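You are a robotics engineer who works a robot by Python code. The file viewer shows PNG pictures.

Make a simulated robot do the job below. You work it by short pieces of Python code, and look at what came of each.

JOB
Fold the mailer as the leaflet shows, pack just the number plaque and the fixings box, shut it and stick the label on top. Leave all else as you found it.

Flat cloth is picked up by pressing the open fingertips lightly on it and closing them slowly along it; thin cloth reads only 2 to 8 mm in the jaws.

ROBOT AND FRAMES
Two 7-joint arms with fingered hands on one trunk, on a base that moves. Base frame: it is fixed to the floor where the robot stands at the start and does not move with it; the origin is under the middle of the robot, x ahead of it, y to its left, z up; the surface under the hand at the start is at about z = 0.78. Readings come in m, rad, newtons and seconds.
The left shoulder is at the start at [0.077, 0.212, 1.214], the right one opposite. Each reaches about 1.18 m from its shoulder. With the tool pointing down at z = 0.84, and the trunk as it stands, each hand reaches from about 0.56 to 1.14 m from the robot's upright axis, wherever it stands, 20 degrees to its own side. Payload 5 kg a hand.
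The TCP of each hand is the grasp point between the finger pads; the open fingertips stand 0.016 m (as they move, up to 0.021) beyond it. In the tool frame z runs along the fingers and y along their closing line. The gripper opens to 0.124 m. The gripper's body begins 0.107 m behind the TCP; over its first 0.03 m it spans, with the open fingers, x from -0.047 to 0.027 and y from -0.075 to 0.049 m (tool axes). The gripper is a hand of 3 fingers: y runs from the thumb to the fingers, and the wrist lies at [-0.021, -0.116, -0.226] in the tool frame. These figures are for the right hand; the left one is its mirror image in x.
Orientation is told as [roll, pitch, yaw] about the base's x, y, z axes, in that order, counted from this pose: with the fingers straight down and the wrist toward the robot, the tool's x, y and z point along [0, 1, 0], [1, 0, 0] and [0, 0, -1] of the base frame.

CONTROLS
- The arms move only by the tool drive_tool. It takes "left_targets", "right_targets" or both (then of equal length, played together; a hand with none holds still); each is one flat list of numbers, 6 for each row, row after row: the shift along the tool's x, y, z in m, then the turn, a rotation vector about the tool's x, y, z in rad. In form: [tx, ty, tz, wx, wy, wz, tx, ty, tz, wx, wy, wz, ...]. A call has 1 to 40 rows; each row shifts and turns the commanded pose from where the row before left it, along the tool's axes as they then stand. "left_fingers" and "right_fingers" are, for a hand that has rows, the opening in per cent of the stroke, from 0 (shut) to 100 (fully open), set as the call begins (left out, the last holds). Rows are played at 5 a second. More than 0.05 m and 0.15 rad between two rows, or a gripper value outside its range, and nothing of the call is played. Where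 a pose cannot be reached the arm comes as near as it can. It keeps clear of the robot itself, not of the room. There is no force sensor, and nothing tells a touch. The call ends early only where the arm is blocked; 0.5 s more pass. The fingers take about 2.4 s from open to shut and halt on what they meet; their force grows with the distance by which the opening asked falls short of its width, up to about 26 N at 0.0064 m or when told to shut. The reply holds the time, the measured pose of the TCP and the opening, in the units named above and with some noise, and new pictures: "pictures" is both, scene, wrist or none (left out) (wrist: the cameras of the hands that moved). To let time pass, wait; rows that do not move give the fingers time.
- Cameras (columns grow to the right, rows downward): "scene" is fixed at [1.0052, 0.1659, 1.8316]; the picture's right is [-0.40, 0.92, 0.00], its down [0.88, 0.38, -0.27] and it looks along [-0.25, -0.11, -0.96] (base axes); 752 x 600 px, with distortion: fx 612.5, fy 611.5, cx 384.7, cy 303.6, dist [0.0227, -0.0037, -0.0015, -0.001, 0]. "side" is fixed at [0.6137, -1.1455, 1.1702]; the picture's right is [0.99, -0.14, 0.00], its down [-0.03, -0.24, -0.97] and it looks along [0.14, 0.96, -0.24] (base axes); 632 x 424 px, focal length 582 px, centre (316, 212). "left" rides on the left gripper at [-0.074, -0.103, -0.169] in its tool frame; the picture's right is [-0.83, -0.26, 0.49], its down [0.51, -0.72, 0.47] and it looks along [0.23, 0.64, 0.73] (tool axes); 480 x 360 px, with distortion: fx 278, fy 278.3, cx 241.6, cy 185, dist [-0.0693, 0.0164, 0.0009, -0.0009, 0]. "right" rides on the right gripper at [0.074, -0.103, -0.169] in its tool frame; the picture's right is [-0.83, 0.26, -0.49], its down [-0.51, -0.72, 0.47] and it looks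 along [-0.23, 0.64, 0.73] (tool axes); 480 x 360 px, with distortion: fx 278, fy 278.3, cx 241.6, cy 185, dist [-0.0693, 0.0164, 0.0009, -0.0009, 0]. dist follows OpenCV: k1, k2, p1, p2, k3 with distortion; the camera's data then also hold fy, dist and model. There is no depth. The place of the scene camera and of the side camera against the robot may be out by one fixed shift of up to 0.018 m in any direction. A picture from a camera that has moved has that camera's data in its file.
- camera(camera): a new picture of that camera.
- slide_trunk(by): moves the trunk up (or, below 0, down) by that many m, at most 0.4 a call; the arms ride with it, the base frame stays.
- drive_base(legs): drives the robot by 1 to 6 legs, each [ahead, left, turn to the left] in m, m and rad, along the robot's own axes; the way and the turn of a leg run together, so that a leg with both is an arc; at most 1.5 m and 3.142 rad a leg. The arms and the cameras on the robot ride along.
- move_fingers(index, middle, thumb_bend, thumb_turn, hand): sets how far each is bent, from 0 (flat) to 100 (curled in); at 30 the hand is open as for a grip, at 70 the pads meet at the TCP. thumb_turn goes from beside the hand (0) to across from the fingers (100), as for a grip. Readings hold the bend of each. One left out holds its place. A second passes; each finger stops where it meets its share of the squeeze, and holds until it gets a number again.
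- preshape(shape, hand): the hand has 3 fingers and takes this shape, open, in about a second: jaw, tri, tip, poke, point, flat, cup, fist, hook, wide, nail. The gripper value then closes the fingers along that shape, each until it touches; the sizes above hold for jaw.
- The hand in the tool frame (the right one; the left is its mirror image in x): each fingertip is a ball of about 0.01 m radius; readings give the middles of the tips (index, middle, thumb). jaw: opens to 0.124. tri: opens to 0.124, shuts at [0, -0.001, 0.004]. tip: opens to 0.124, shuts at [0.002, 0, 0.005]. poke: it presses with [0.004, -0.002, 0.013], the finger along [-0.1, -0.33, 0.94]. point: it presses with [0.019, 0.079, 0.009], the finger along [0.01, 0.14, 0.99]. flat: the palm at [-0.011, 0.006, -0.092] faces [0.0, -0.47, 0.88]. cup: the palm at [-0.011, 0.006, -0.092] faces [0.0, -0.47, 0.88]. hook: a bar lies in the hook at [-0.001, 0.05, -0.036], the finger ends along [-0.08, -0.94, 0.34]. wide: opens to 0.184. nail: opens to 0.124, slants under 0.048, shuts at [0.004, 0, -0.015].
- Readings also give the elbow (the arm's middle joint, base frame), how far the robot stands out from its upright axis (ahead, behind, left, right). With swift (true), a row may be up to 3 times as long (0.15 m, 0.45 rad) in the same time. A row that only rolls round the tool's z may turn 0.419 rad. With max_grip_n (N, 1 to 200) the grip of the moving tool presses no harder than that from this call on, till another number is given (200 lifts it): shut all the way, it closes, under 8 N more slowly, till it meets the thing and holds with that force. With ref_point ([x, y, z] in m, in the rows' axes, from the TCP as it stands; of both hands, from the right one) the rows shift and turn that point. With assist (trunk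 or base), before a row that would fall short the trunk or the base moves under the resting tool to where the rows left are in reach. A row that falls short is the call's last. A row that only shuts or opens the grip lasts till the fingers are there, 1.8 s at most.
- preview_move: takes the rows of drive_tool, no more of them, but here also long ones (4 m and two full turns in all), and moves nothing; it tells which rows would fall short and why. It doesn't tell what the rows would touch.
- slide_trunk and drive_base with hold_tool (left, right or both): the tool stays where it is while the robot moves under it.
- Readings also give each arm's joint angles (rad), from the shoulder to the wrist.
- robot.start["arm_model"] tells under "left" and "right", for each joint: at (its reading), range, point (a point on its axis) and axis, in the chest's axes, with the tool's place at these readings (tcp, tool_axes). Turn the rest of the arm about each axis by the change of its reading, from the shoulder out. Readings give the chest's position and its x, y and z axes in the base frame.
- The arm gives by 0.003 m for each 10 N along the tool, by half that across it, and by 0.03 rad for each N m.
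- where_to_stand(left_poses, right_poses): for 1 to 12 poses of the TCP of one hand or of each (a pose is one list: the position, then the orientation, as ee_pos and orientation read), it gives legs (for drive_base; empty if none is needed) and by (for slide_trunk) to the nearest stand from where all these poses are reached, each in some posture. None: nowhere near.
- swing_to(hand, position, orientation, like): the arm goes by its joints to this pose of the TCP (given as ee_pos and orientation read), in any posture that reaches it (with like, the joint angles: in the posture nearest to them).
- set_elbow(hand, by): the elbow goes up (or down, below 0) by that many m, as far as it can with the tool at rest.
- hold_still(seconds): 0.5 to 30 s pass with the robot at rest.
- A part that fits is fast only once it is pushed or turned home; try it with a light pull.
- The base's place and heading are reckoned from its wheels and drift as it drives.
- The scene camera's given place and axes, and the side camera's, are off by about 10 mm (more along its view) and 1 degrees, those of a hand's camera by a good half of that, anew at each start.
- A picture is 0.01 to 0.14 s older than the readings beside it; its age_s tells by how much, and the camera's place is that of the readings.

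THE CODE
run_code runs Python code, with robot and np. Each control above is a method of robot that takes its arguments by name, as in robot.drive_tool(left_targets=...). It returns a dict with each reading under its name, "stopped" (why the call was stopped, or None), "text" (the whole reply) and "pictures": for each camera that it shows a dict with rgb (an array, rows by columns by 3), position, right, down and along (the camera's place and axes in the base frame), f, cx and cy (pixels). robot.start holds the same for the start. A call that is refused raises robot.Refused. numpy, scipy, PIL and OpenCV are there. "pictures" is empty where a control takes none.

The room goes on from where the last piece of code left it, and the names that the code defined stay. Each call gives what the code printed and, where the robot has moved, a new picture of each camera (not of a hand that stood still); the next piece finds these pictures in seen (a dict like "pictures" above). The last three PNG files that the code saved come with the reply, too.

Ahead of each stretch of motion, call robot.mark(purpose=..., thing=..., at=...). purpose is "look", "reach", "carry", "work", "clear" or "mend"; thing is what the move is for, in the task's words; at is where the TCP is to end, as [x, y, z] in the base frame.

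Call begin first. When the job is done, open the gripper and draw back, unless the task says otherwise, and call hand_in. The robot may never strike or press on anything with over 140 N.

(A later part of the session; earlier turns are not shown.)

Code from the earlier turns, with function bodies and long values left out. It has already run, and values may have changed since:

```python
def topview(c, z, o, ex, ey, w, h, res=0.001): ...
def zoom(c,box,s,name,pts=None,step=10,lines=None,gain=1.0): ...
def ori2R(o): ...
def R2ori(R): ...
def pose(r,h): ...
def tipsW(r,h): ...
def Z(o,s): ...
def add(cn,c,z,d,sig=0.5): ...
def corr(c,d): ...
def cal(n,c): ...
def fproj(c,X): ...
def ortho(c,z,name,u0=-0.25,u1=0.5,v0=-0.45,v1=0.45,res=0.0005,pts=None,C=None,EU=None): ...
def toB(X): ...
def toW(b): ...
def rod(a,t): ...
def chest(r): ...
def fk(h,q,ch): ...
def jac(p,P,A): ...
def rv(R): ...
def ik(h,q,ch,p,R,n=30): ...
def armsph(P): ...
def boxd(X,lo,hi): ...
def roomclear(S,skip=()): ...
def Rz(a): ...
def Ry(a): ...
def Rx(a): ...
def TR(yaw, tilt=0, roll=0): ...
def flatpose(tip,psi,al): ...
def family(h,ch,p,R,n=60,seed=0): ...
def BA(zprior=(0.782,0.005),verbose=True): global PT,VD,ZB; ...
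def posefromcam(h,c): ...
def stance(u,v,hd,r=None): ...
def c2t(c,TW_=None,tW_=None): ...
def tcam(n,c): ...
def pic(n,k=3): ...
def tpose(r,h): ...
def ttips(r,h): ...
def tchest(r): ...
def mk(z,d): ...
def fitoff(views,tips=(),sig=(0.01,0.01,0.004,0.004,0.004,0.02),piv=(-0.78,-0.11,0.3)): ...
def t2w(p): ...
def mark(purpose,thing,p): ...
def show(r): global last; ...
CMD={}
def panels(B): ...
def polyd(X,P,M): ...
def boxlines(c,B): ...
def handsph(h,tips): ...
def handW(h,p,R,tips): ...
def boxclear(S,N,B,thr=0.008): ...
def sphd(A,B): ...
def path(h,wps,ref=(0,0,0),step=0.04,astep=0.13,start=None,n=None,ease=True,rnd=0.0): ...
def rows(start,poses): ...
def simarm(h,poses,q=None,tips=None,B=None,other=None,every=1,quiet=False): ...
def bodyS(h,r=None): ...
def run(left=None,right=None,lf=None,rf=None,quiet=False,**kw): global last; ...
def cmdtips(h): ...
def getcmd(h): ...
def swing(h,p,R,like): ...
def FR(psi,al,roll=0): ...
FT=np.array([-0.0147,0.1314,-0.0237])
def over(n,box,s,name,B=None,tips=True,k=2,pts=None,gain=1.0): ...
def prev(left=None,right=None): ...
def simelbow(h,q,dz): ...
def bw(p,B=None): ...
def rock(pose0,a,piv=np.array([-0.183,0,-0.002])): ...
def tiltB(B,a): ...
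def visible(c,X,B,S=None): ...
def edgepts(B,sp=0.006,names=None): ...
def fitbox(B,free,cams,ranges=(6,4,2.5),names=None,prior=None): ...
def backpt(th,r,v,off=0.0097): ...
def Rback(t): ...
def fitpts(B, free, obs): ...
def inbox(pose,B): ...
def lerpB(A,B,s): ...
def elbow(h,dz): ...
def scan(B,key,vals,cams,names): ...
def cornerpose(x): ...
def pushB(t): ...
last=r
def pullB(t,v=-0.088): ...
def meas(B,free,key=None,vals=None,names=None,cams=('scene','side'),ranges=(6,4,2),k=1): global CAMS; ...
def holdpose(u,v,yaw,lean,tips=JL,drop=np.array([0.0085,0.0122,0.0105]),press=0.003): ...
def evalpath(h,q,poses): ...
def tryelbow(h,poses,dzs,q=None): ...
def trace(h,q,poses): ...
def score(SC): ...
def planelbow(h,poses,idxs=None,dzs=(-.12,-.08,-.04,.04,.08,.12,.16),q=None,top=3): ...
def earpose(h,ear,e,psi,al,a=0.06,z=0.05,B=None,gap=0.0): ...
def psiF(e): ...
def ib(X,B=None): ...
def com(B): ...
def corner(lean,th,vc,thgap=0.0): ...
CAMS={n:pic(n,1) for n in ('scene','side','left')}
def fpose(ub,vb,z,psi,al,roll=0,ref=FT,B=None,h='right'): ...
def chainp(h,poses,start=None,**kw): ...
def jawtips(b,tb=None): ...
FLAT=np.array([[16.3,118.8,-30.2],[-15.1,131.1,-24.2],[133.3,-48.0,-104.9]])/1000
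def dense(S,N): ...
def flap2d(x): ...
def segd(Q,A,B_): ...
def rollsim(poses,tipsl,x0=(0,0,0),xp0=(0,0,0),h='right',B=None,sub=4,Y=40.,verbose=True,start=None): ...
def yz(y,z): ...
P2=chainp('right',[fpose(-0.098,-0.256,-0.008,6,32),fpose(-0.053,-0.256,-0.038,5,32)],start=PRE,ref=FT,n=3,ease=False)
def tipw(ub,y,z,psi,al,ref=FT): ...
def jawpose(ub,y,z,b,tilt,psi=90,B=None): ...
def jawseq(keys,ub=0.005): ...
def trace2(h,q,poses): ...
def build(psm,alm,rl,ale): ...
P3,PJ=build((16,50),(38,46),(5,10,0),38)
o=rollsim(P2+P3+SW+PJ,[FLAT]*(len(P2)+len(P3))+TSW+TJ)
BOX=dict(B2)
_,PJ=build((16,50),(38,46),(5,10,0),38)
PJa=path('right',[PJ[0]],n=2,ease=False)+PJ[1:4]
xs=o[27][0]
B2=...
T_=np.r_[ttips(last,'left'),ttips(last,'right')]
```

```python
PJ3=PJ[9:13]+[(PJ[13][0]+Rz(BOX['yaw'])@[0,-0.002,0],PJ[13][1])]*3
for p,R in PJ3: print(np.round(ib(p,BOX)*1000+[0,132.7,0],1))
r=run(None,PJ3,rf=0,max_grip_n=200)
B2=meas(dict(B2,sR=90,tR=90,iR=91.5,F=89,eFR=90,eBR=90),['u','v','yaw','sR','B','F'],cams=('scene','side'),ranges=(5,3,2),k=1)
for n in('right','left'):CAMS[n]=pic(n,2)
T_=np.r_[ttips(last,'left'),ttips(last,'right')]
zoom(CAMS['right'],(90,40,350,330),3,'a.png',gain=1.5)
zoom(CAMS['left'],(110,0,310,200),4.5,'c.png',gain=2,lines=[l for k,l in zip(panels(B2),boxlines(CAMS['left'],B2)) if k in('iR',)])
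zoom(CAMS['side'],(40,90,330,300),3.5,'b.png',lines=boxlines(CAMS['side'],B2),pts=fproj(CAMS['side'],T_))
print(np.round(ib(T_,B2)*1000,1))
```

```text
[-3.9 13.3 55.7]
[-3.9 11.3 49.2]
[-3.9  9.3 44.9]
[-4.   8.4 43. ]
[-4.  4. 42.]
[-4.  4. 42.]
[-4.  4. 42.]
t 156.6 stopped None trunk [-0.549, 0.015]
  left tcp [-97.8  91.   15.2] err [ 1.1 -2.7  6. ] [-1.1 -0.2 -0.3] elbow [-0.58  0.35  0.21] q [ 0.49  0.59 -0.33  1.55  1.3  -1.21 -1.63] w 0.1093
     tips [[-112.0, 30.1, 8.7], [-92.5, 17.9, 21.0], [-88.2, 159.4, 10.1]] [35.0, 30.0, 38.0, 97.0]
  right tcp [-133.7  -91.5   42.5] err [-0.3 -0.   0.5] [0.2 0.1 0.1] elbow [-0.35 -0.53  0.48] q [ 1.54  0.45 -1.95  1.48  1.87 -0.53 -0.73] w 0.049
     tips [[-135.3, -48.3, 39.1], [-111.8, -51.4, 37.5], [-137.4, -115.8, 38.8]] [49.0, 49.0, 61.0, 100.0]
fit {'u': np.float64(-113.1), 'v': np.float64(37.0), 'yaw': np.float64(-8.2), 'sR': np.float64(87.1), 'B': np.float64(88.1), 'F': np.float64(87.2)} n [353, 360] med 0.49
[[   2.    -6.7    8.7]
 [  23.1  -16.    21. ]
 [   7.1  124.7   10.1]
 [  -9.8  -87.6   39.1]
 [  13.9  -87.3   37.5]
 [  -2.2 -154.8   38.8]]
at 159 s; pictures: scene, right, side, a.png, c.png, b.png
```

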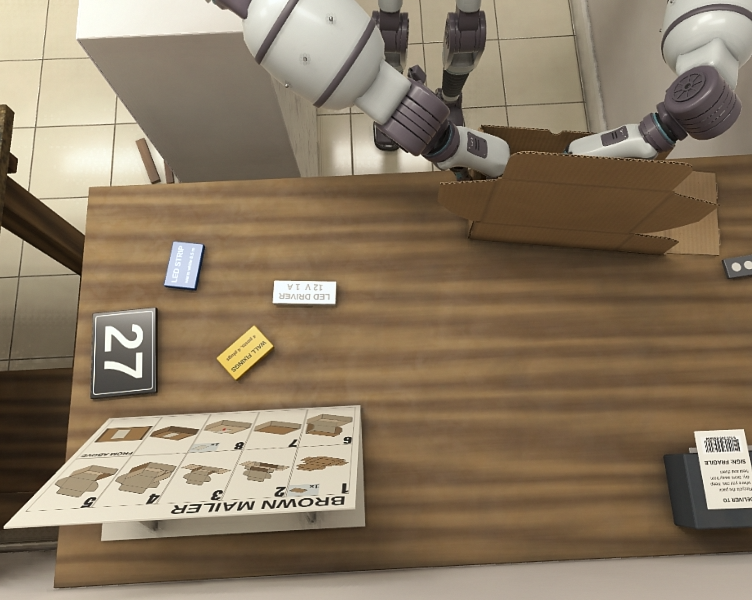

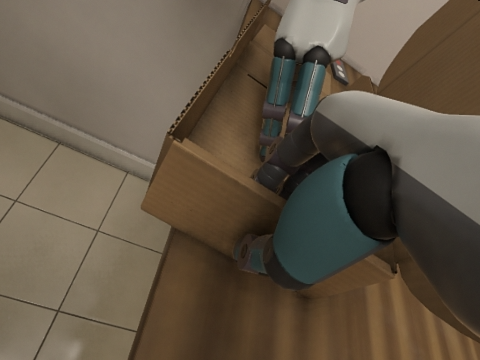

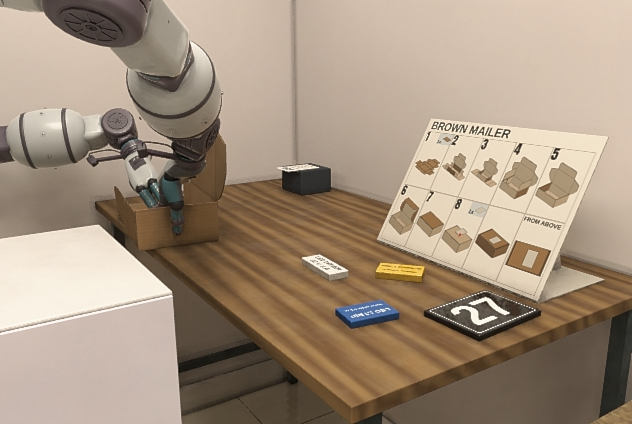

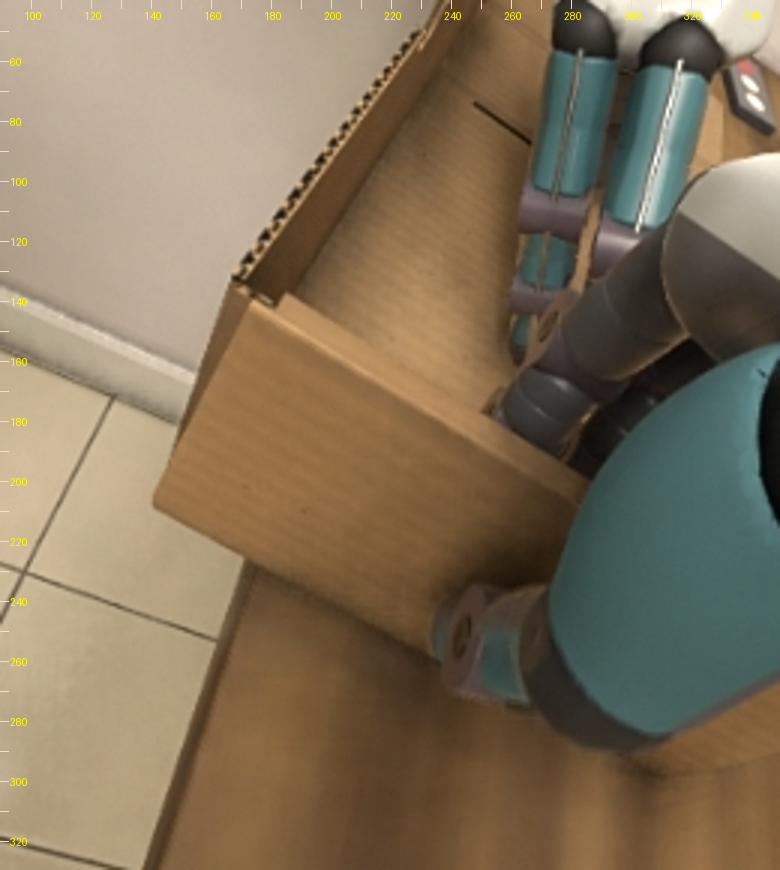

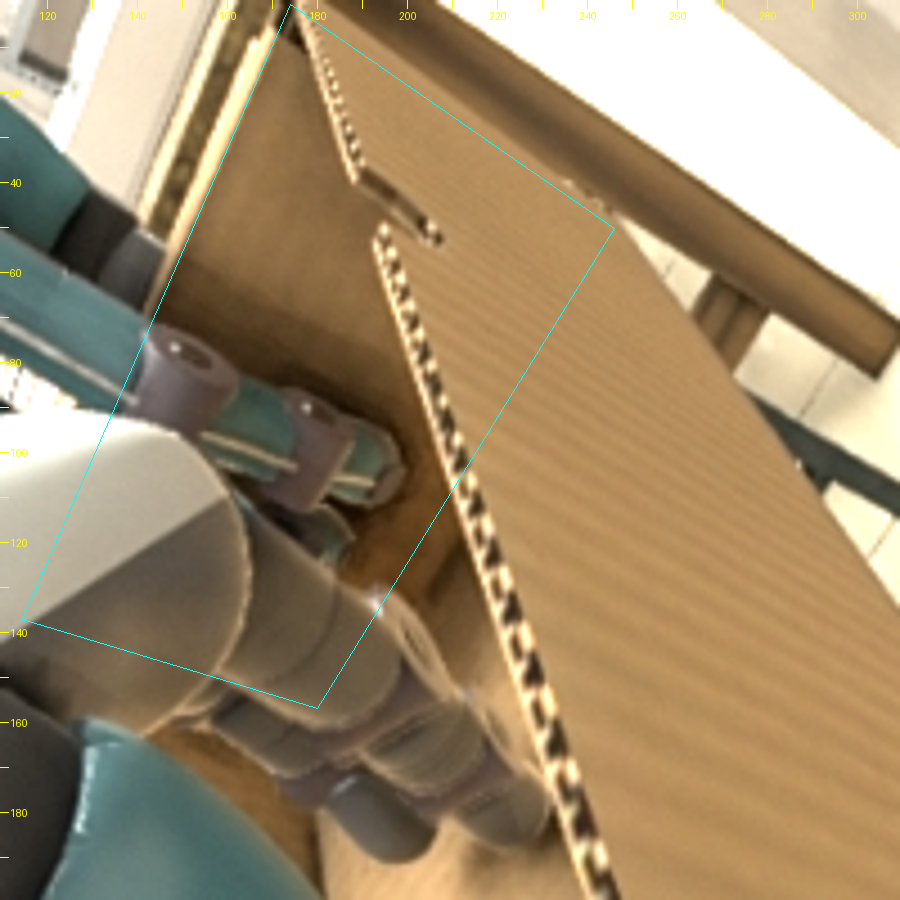

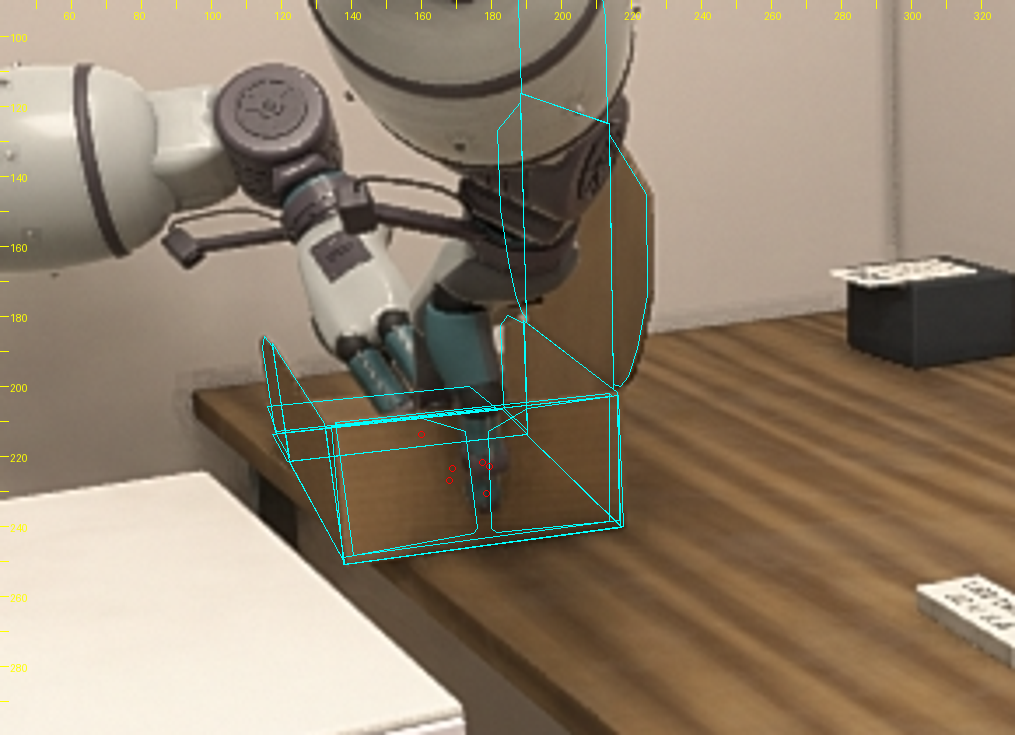

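```python
r_=robot.camera(camera='right')
print({k:v for k,v in r_.items() if k.startswith('right') or k=='clock'})
print(last['text'][:1500])
c=pic('right',4)
zoom(c,(190,140,340,320),5,'a.png',gain=1.8,pts=fproj(c,ttips(last,'right')))
c=pic('side',4)
zoom(c,(130,170,230,260),9,'b.png',gain=1.8,pts=fproj(c,ttips(last,'right')))
```

```text
{}
clock: 156.6
left_ee_pos: [0.431, 0.2816, 0.797]
left_orientation: [0.425, -0.039, -1.285]
left_gripper_width: 0.1093
left_shape: jaw
left_bend: [35.0, 30.0, 38.0, 97.0]
left_fingertips: [[-0.0078, 0.0621, 0.0063], [0.0165, 0.0716, 0.0041], [-0.0022, -0.0692, 0.0016]]
left_joint angles: [0.487, 0.592, -0.328, 1.553, 1.299, -1.208, -1.632]
left_elbow: [-0.1118, 0.3104, 0.9906]
right_ee_pos: [0.4769, 0.1013, 0.8243]
right_orientation: [0.002, -0.004, 1.878]
right_gripper_width: 0.049
right_shape: jaw
right_bend: [49.0, 49.0, 61.0, 100.0]
right_fingertips: [[0.0075, 0.0426, 0.0036], [-0.0162, 0.0427, 0.0051], [0.0004, -0.0246, 0.0036]]
right_joint angles: [1.536, 0.449, -1.948, 1.478, 1.873, -0.529, -0.728]
right_elbow: [0.4682, -0.3858, 1.2582]
right joints allow a turn about the tool's z of: [0.175, -2.443]
trunk travel left (down, up): [-0.549, 0.015]
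robot x, y, heading: [-0.0927, -0.1971, 0.38]
stands out: [0.722, 0.26, 0.558, 0.483]
chest position: [-0.0988, -0.1948, 1.37]
chest axes: [[0.9128, 0.3675, -0.1779], [-0.3734, 0.9277, 0.0004], [0.1652, 0.066, 0.984]]
at 162 s; pictures: a.png, b.png
```

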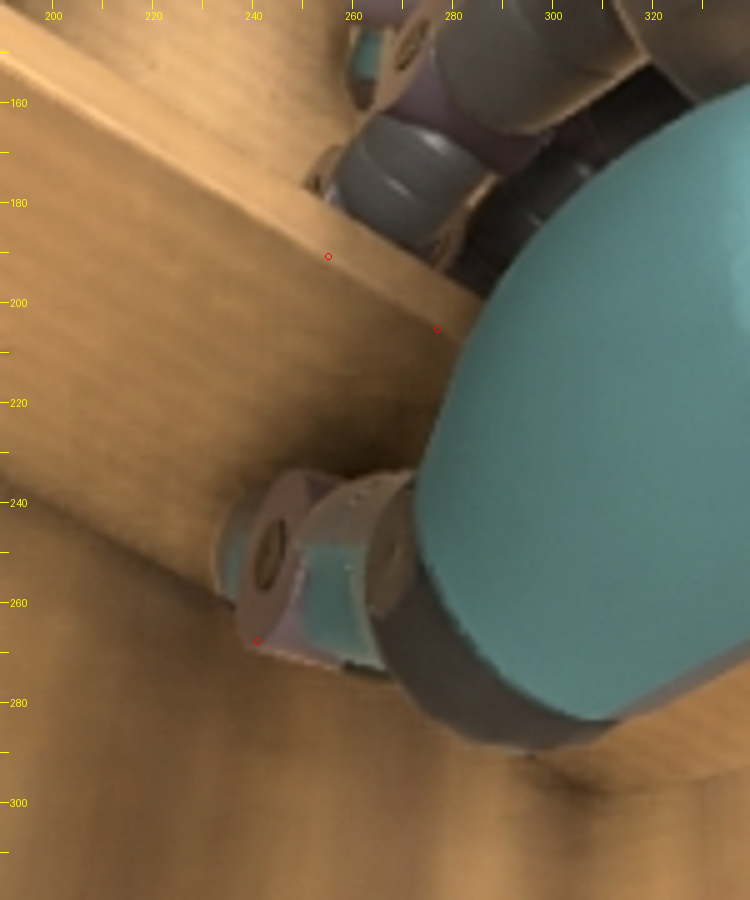

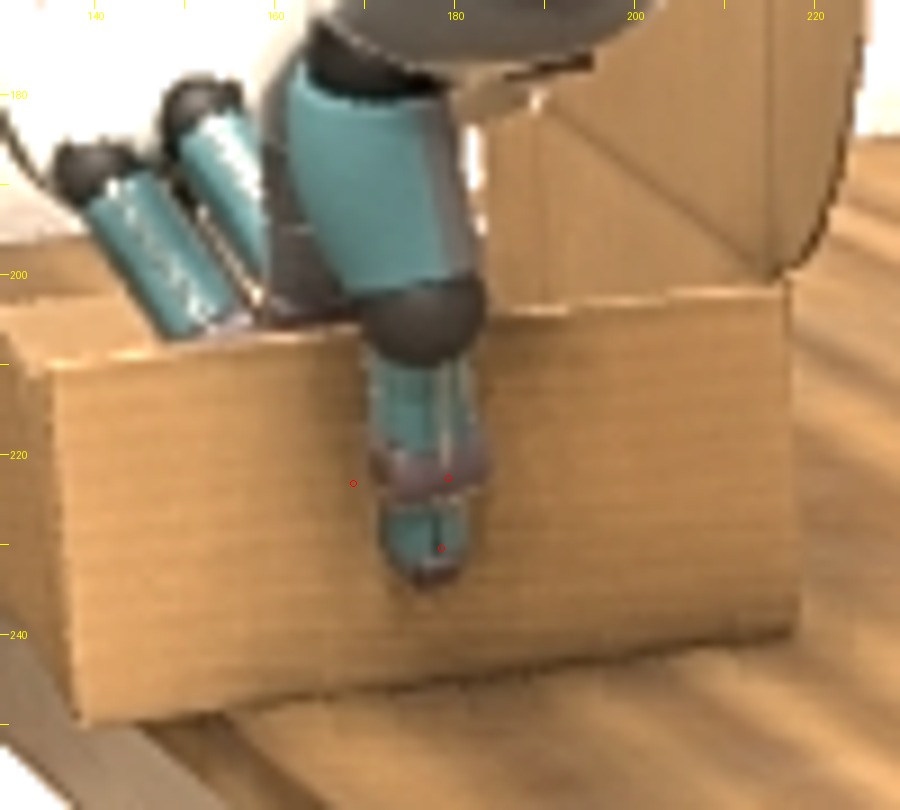

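```python
show(robot.hold_still(seconds=0.5))
print(last['right_fingertips'])
print(np.round(ib(ttips(last,'right'),B2)*1000+[0,132.7,0],1))
c=pic('left',2)
zoom(c,(110,0,310,200),4.5,'c.png',gain=2,pts=fproj(c,ttips(last,'right')))
```

```text
t 164.8 stopped None trunk [-0.549, 0.015]
  left tcp [-97.7  93.   18.1] err [ 1.2 -0.7  8.9] [-1.2 -0.2 -0.2] elbow [-0.58  0.34  0.21] q [ 0.49  0.59 -0.33  1.55  1.3  -1.21 -1.63] w 0.1098
     tips [[-111.9, 32.0, 11.7], [-92.3, 19.8, 24.1], [-88.0, 160.8, 12.7]] [35.0, 30.0, 38.0, 98.0]
  right tcp [-132.   -95.7   41. ] err [ 1.4 -4.2 -1. ] [-0.1  0.1  0.3] elbow [-0.35 -0.53  0.48] q [ 1.54  0.45 -1.95  1.48  1.87 -0.53 -0.73] w 0.0247
     tips [[-136.4, -66.1, 36.0], [-113.8, -70.0, 38.1], [-133.9, -103.6, 38.8]] [59.0, 59.0, 71.0, 100.0]
[[0.0083, 0.0287, 0.0049], [-0.0146, 0.0278, 0.0028], [0.0008, -0.0081, 0.0022]]
[[-8.3 27.3 36. ]
 [14.6 26.6 38.1]
 [-0.5 -9.4 38.8]]
at 165 s; pictures: scene, right, side, c.png
```

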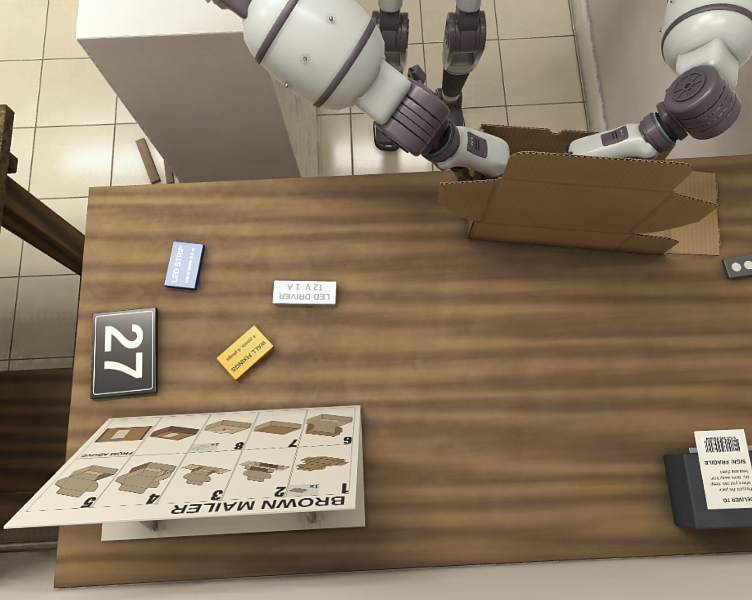

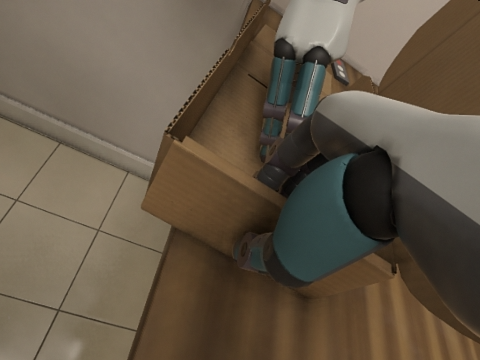

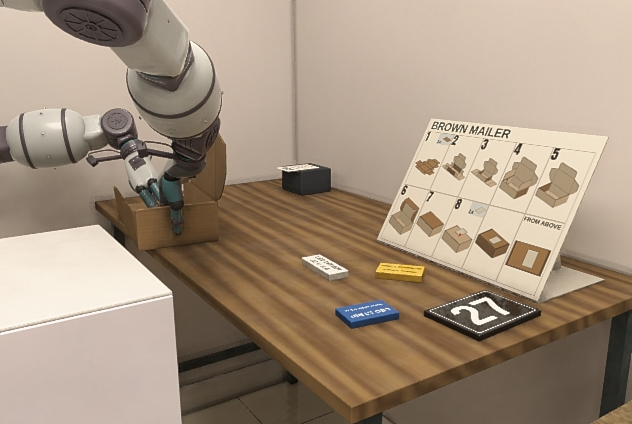

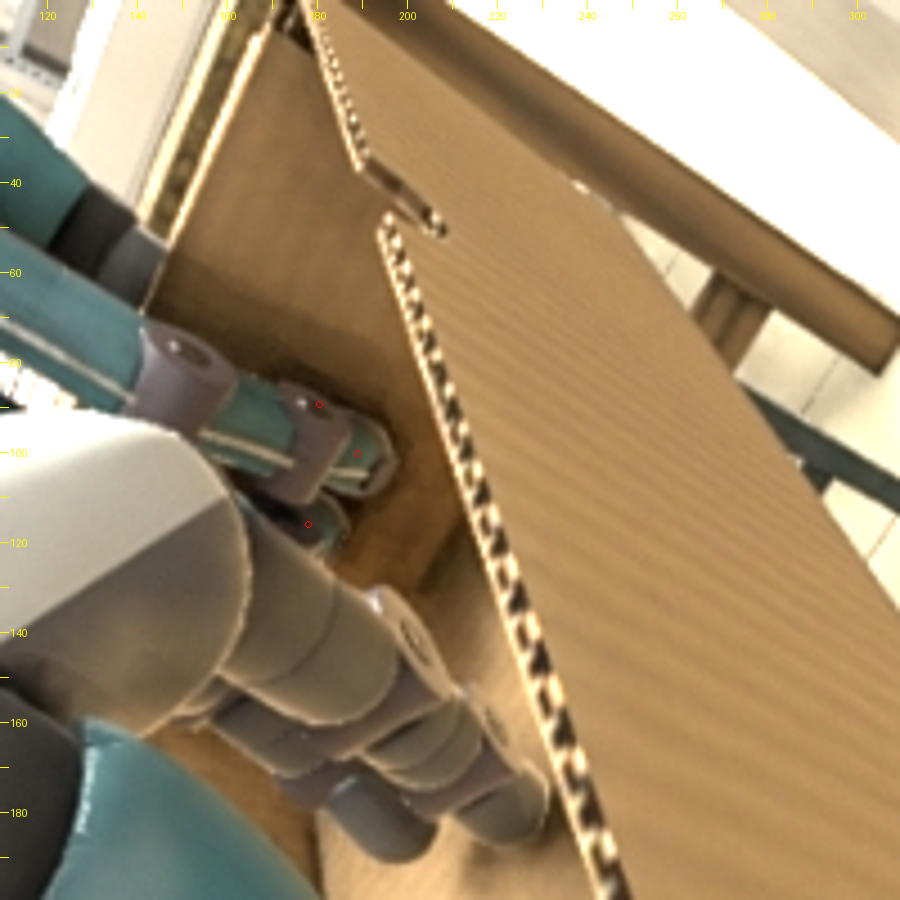

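```python
c0=CMD['right'];d=Rz(BOX['yaw'])@np.array([0,-0.008,0.0])
mark('work','mailer: right inner flap, lock tabs',c0[0]+d)
r=run(None,[(c0[0]+d*a,c0[1]) for a in(0.4,0.8,1,1)])
print(last['right_fingertips'])
B2=meas(B2,['u','v','yaw','sR','B','F'],cams=('scene','side'),ranges=(4,2),k=1)
print(np.round(ib(ttips(last,'right'),B2)*1000+[0,132.7,0],1))
c=pic('left',2)
zoom(c,(110,0,310,200),4.5,'c.png',gain=2,pts=fproj(c,ttips(last,'right')))
```

```text
t 166.7 stopped None trunk [-0.549, 0.015]
  left tcp [-97.7  93.2  18. ] err [ 1.2 -0.5  8.8] [-1.1 -0.2 -0.2] elbow [-0.58  0.35  0.21] q [ 0.49  0.59 -0.33  1.56  1.3  -1.21 -1.63] w 0.1086
     tips [[-112.4, 31.3, 12.1], [-92.3, 20.1, 23.8], [-88.0, 161.1, 12.7]] [35.0, 30.0, 38.0, 97.0]
  right tcp [-134.1  -98.    41.6] err [ 0.4  1.4 -0.4] [0.1 0.  0. ] elbow [-0.35 -0.53  0.48] q [ 1.55  0.46 -1.96  1.49  1.89 -0.52 -0.74] w 0.0211
     tips [[-138.4, -68.4, 36.7], [-115.8, -72.4, 38.8], [-135.7, -102.8, 38.8]] [59.0, 59.0, 73.0, 100.0]
[[0.0083, 0.0287, 0.0049], [-0.0146, 0.0278, 0.0028], [0.0009, -0.005, 0.0028]]
fit {'u': np.float64(-112.8), 'v': np.float64(39.2), 'yaw': np.float64(-8.3), 'sR': np.float64(87.7), 'B': np.float64(88.1), 'F': np.float64(86.0)} n [357, 363] med 0.49
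[[ -9.9  22.5  36.7]
 [ 13.1  21.8  38.8]
 [ -2.2 -11.2  38.8]]
at 168 s; pictures: scene, right, side, c.png
```

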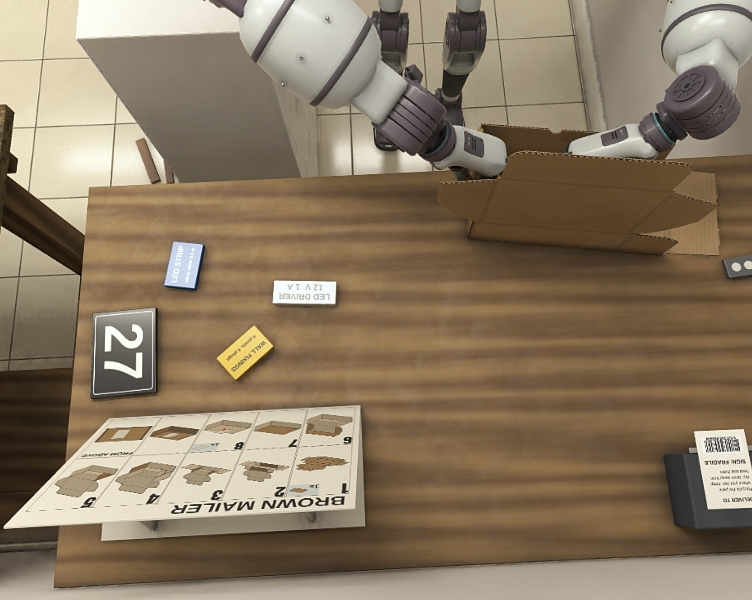

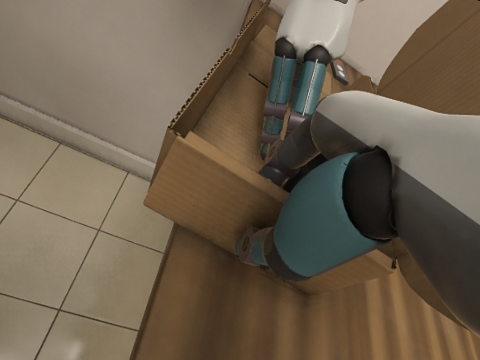

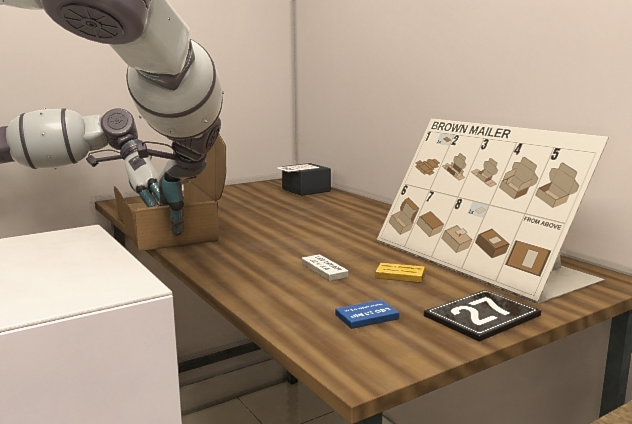

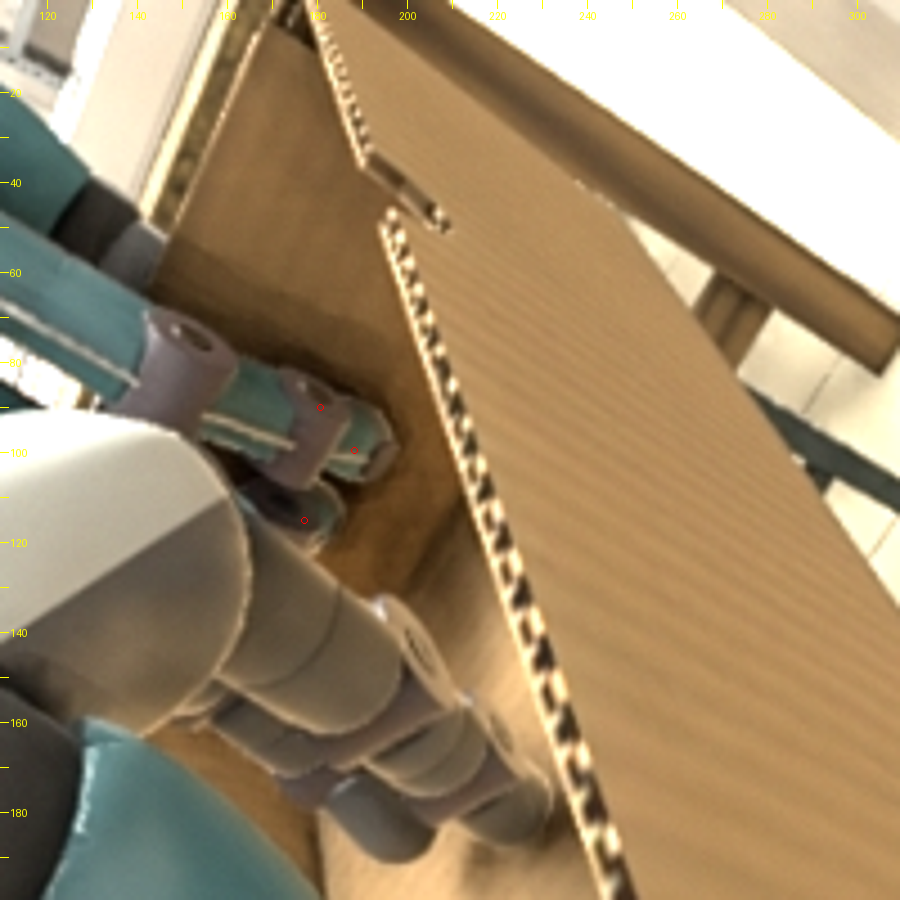

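```python
c=pic('left',6)
L=[]
for y in(5.7,15,25):
    X=np.array([bw([u,-0.1327+y/1000+0.001,0.0],B2) for u in np.linspace(-0.064,0.064,9)]);L.append(fproj(c,X))
zoom(c,(170,70,250,160),11,'a.png',gain=3.2,lines=L)
zoom(c,(170,70,250,160),11,'b.png',gain=3.2)
c=pic('right',4)
b=dict(B2,tR=90,iR=90)
zoom(c,(150,110,230,190),11,'c.png',gain=1.5,lines=[l for k,l in zip(panels(b),boxlines(c,b)) if k in('sR','tR','F')])
```

```text
at 172 s; pictures: a.png, b.png, c.png
```

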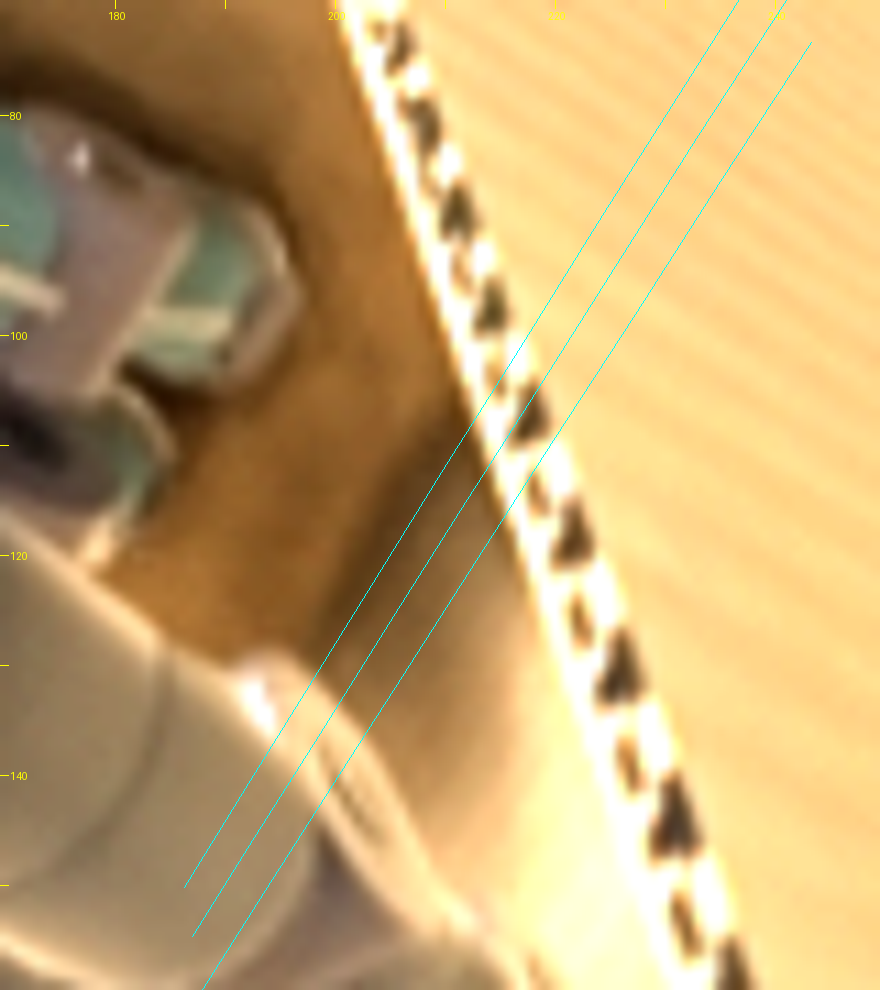

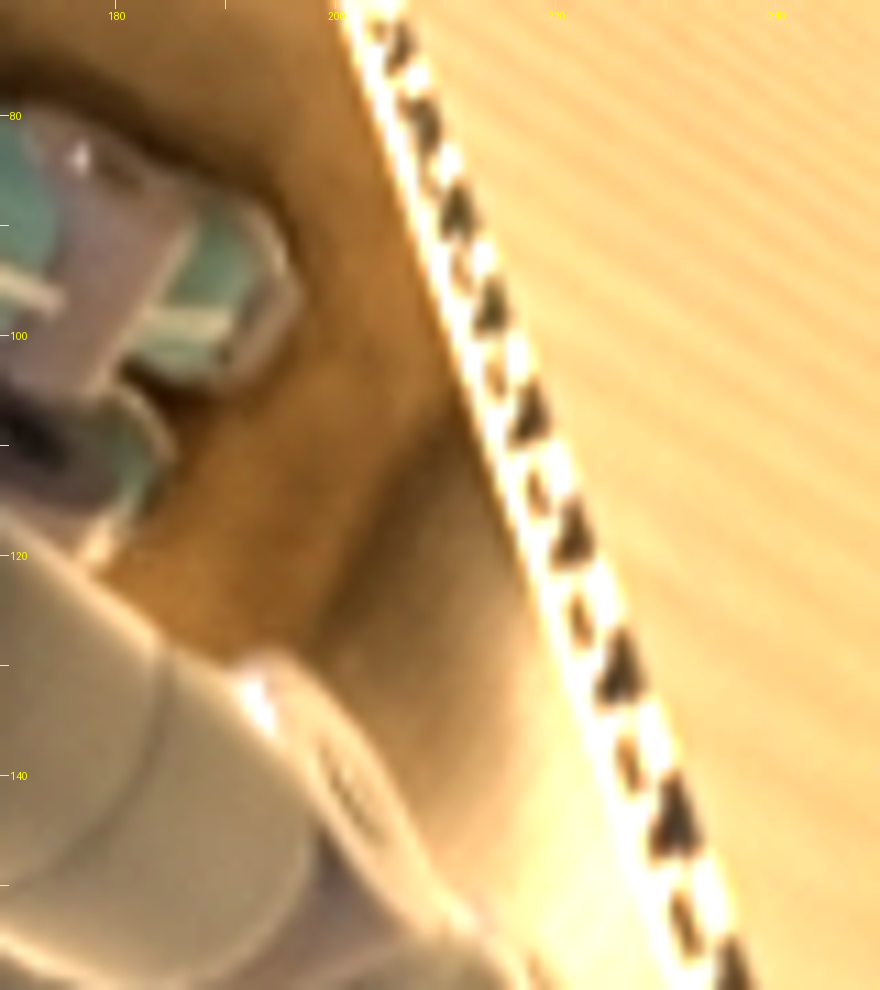

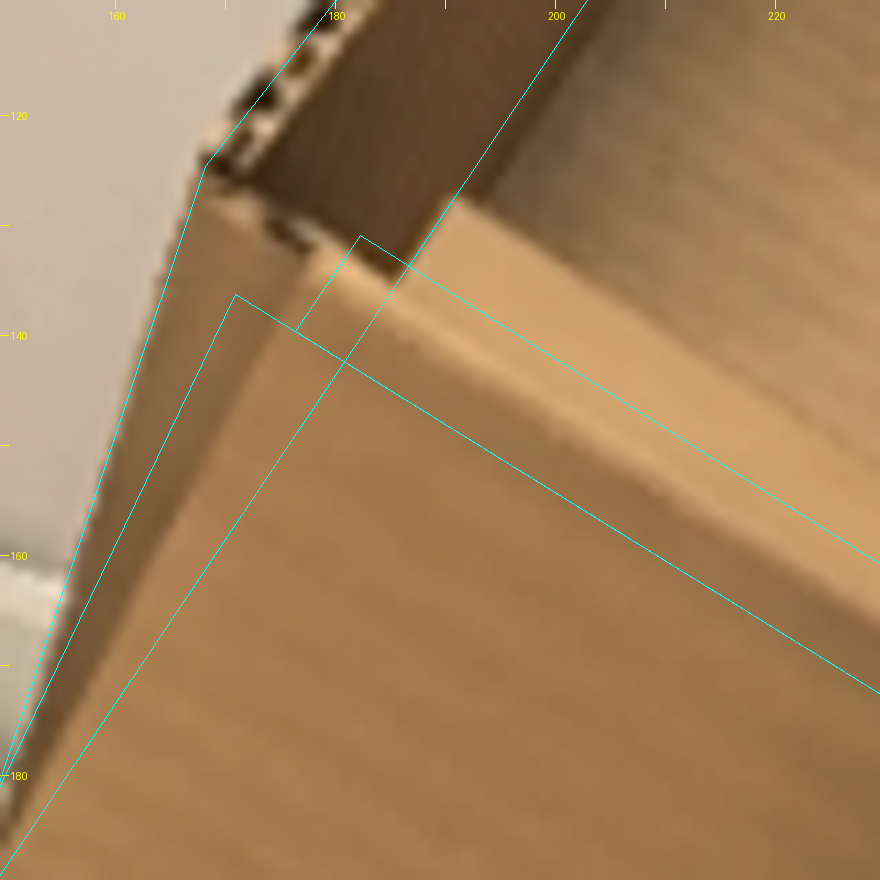

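```python
BOX=dict(B2,sR=90.,tR=90.,iR=91.5,F=87.,eFR=90.,eBR=90.)
MY=np.diag([1,-1,1.]);MX=np.diag([-1,1,1.])
def mir(pose,B0,B1):
    p=ib(pose[0],B0);R=Rz(-B0['yaw'])@pose[1];return inbox((MY@p,MY@R@MX),B1)
def lpose(ub,vb,z,psi,al,roll=0,B=None): return fpose(ub,vb,z,-psi,al,-roll,B=B,h='left')
ch=tchest(last)
FLATL=FLAT*[-1,1,1]
def leftplan(B,psr=(90,80),alr=(32,38),psf=(35,80),alf=(34,38)):
    es=[0,14,28,42,56,70,84,98,110,119,127]
    R_=[earpose('left','eBL',e,-(psr[0]+(psr[1]-psr[0])*e/127),alr[0]+(alr[1]-alr[0])*e/127,a=0.064-0.009*min(1,e/90),B=B) for e in es]
    F_=[earpose('left','eFL',e,-(psf[0]+(psf[1]-psf[0])*e/127),alf[0]+(alf[1]-alf[0])*e/127,a=0.064-0.009*min(1,e/90),B=B) for e in es]
    return R_,F_
for v in(-0.04,-0.09,-0.14):
    B=dict(BOX,u=-0.128,v=v,yaw=3.)
    R_,F_=leftplan(B)
    for nm,ps in[('rear0',R_[0]),('rear127',R_[-1]),('front0',F_[0]),('front127',F_[-1]),('pick',lpose(-0.053,0.256,-0.038,5,32,B=B)),('up',lpose(0.024,0.11,0.144,50,46,10,B=B))]:
        Fm=[f for f in family('left',ch,*ps,n=30) if f[1]>0.2 and f[0][0]>0.025]
        z=sorted(round(float(f[3][2]),2) for f in Fm)
        best=max(Fm,key=lambda f:f[0][0]) if Fm else None
        print(v,nm,len(Fm),z[:1],z[-1:],(round(best[0][0]*1000),np.round(best[3],2),np.round(best[2],1)) if best else None)
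```

```text
-0.04 rear0 0 [] [] None
-0.04 rear127 3 [0.16] [0.22] (96, array([-0.57,  0.23,  0.16]), array([ 0.5,  0.3,  0.2,  1.5, -2.3,  1.8,  1.8]))
-0.04 front0 6 [0.11] [0.21] (113, array([-0.82,  0.07,  0.11]), array([-0. , -0.1,  0.6,  2.2, -2.5,  1.6,  2.1]))
-0.04 front127 4 [0.14] [0.2] (105, array([-0.61,  0.22,  0.14]), array([ 0.4,  0.3,  0.2,  1.6, -2.3,  1.8,  1.8]))
-0.04 pick 3 [0.13] [0.17] (176, array([-0.89,  0.13,  0.13]), array([-0.2,  0. ,  0.3,  2. ,  0.3, -0.9, -0.3]))
-0.04 up 2 [0.16] [0.19] (106, array([-0.63,  0.29,  0.16]), array([ 0.3,  0.4,  0.1,  2. , -2.3,  1.7,  2.8]))
-0.09 rear0 12 [0.25] [0.43] (41, array([-0.29,  0.09,  0.43]), array([ 1.5, -0. ,  2. ,  0.9,  2.1,  1.7,  0.6]))
-0.09 rear127 6 [0.15] [0.23] (146, array([-0.57,  0.2 ,  0.15]), array([ 0.5,  0.2,  0.2,  1.6, -2.3,  1.8,  1.8]))
-0.09 front0 7 [0.12] [0.18] (163, array([-0.82,  0.03,  0.12]), array([-0. , -0.2,  0.5,  2.2, -2.6,  1.5,  2.2]))
-0.09 front127 5 [0.13] [0.21] (155, array([-0.61,  0.2 ,  0.13]), array([ 0.4,  0.2,  0.2,  1.7, -2.3,  1.8,  1.9]))
-0.09 pick 3 [0.13] [0.2] (218, array([-0.89,  0.09,  0.13]), array([-0.2, -0.1,  0.3,  2.1,  0.2, -0.9, -0.3]))
-0.09 up 2 [0.14] [0.16] (164, array([-0.62,  0.24,  0.14]), array([ 0.4,  0.3,  0.1,  2. , -2.4,  1.8,  2.8]))
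-0.14 rear0 12 [0.23] [0.5] (91, array([-0.29,  0.06,  0.46]), array([ 1.5, -0.1,  2.1,  1. ,  2. ,  1.6,  0.6]))
-0.14 rear127 6 [0.14] [0.21] (163, array([-0.57,  0.17,  0.14]), array([ 0.5,  0.2,  0.1,  1.6, -2.4,  1.7,  1.9]))
-0.14 front0 4 [0.12] [0.16] (213, array([-0.86,  0.06,  0.12]), array([-0.1, -0.1,  0.4,  2.2,  0.5, -1.4, -0.8]))
-0.14 front127 6 [0.13] [0.2] (163, array([-0.61,  0.17,  0.13]), array([ 0.4,  0.2,  0.1,  1.7, -2.4,  1.8,  1.9]))
-0.14 pick 3 [0.13] [0.17] (218, array([-0.89,  0.04,  0.13]), array([-0.2, -0.2,  0.2,  2.1,  0.1, -0.9, -0.3]))
-0.14 up 2 [0.15] [0.22] (159, array([-0.62,  0.24,  0.15]), array([ 0.4,  0.3, -0.1,  2.1,  0.7, -1.8, -0.2]))
at 172 s; pictures: none, as the robot has not moved
```

```python
def chainL(poses,start=None,**kw): return chainp('left',poses,start=start,ref=FT*[-1,1,1],**kw)
def seqL(B,psr=(88,78),alr=(32,36),psf=(35,78),alf=(32,34),dv=0):
    R_,F_=leftplan(B,psr,alr,psf,alf)
    c0=CMD['left']
    A0=path('left',[(c0[0]+[-0.012,0.0,0.06],None),(c0[0]+[-0.02,0.01,0.125],None)],n=4,rnd=0.3)
    A1=chainL([lpose(0.02,0.235,0.125,85,36,B=B),lpose(0.125,0.235,0.085,psr[0],alr[0],B=B)],start=A0[-1],rnd=0.6)
    e0=earpose('left','eBL',0,-psr[0],alr[0],a=0.064,B=B,gap=0.008)
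    A2=chainL([e0],start=A1[-1],n=3,ease=False)
    f0=earpose('left','eFL',0,-psf[0],alf[0],a=0.064,B=B,gap=0.010)
    A3=chainL([lpose(0.026,0.155,0.052,76,35,B=B),lpose(0.0,0.245,0.06,62,33,B=B),lpose(-0.125,0.245,0.055,42,32,B=B),f0],start=R_[-1],rnd=0.5)
    A4=chainL([lpose(-0.03,0.16,0.052,72,33,B=B),lpose(-0.07,0.225,0.05,35,32,B=B),lpose(-0.11,0.255,0.012,8,32,B=B)],start=F_[-1],rnd=0.5)
    return dict(A0=A0,A1=A1,A2=A2,R=R_,A3=A3,F=F_,A4=A4)
for v in(-0.10,-0.135):
    B=dict(BOX,u=-0.128,v=v,yaw=3.)
    SQ=seqL(B);q=np.array(last['left_joint angles'])
    SQ['P2']=[mir(p,BOX,B) for p in P2];SQ['P3']=[mir(p,BOX,B) for p in P3];SQ['PJ']=[mir(p,BOX,B) for p in PJ]
    for k,P in SQ.items():
        q,s=evalpath('left',q,P);print(v,k,len(P),s,np.round(q,2))
```

```text
-0.1 A0 4 clear 15 lim 0.68 err 0 j6 1.22 dq 0.08 el [-0.57  0.38  0.24] [ 0.51  0.69 -0.27  1.78  1.33 -1.33 -1.43]
-0.1 A1 9 clear -27 lim 0.46 err 0 j6 1.34 dq 0.18 el [-0.47  0.36  0.29] [ 0.82  0.64 -0.32  0.99  1.45 -1.55 -1.56]
-0.1 A2 3 clear 12 lim 0.48 err 0 j6 1.48 dq 0.03 el [-0.45  0.32  0.28] [ 0.84  0.56 -0.36  0.92  1.4  -1.48 -1.57]
-0.1 R 11 clear 22 lim 0.53 err 0 j6 1.31 dq 0.10 el [-0.58  0.37  0.22] [ 0.48  0.65 -0.31  1.57  1.28 -1.31 -1.04]
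-0.1 A3 10 clear -42 lim 0.30 err 0 j6 0.91 dq 0.18 el [-0.9   0.35  0.2 ] [-0.32  0.53  0.09  2.22  0.72 -0.96 -0.31]
-0.1 F 11 clear -19 lim 0.31 err 0 j6 0.97 dq 0.11 el [-0.62  0.39  0.22] [ 0.38  0.69 -0.31  1.68  1.32 -1.24 -1.02]
-0.1 A4 12 clear -36 lim 0.27 err 0 j6 0.91 dq 0.15 el [-0.96  0.22  0.17] [-0.38  0.22  0.11  2.24  0.23 -0.94  0.03]
-0.1 P2 3 clear 196 lim 0.34 err 0 j6 0.89 dq 0.06 el [-0.9   0.2   0.14] [-0.24  0.18  0.09  2.06  0.17 -0.89  0.04]
-0.1 P3 12 clear 91 lim 0.23 err 0 j6 0.92 dq 0.10 el [-0.62  0.31  0.17] [ 0.36  0.48 -0.08  2.04  0.83 -1.67 -0.2 ]
-0.1 PJ 15 clear 87 lim 0.35 err 0 j6 1.54 dq 0.17 el [-0.54  0.28  0.19] [ 0.57  0.44 -0.31  1.56  1.12 -1.54 -1.11]
-0.135 A0 4 clear 15 lim 0.68 err 0 j6 1.22 dq 0.08 el [-0.57  0.38  0.24] [ 0.51  0.69 -0.27  1.78  1.33 -1.33 -1.43]
-0.135 A1 8 clear -16 lim 0.48 err 0 j6 1.34 dq 0.18 el [-0.47  0.35  0.28] [ 0.8   0.62 -0.32  1.05  1.43 -1.52 -1.5 ]
-0.135 A2 3 clear 40 lim 0.51 err 0 j6 1.46 dq 0.03 el [-0.46  0.31  0.27] [ 0.82  0.53 -0.37  0.97  1.39 -1.46 -1.52]
-0.135 R 11 clear 36 lim 0.55 err 0 j6 1.31 dq 0.09 el [-0.58  0.35  0.21] [ 0.49  0.61 -0.34  1.6   1.23 -1.31 -0.99]
-0.135 A3 10 clear -30 lim 0.27 err 0 j6 0.93 dq 0.18 el [-0.89  0.33  0.19] [-0.29  0.48  0.03  2.24  0.63 -0.99 -0.27]
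-0.135 F 11 clear -1 lim 0.29 err 0 j6 1.00 dq 0.11 el [-0.62  0.37  0.21] [ 0.39  0.65 -0.34  1.7   1.26 -1.24 -0.97]
-0.135 A4 12 clear -20 lim 0.26 err 0 j6 0.95 dq 0.15 el [-0.96  0.19  0.16] [-0.37  0.17  0.05  2.25  0.14 -0.95  0.05]
-0.135 P2 3 clear 217 lim 0.32 err 0 j6 0.90 dq 0.06 el [-0.9   0.17  0.14] [-0.23  0.13  0.04  2.07  0.09 -0.9   0.06]
-0.135 P3 12 clear 130 lim 0.22 err 0 j6 0.93 dq 0.10 el [-0.61  0.27  0.16] [ 0.38  0.39 -0.1   2.05  0.75 -1.71 -0.19]
-0.135 PJ 15 clear 123 lim 0.32 err 0 j6 1.55 dq 0.16 el [-0.53  0.25  0.18] [ 0.58  0.38 -0.31  1.57  1.06 -1.55 -1.09]
at 172 s; pictures: none, as the robot has not moved
```

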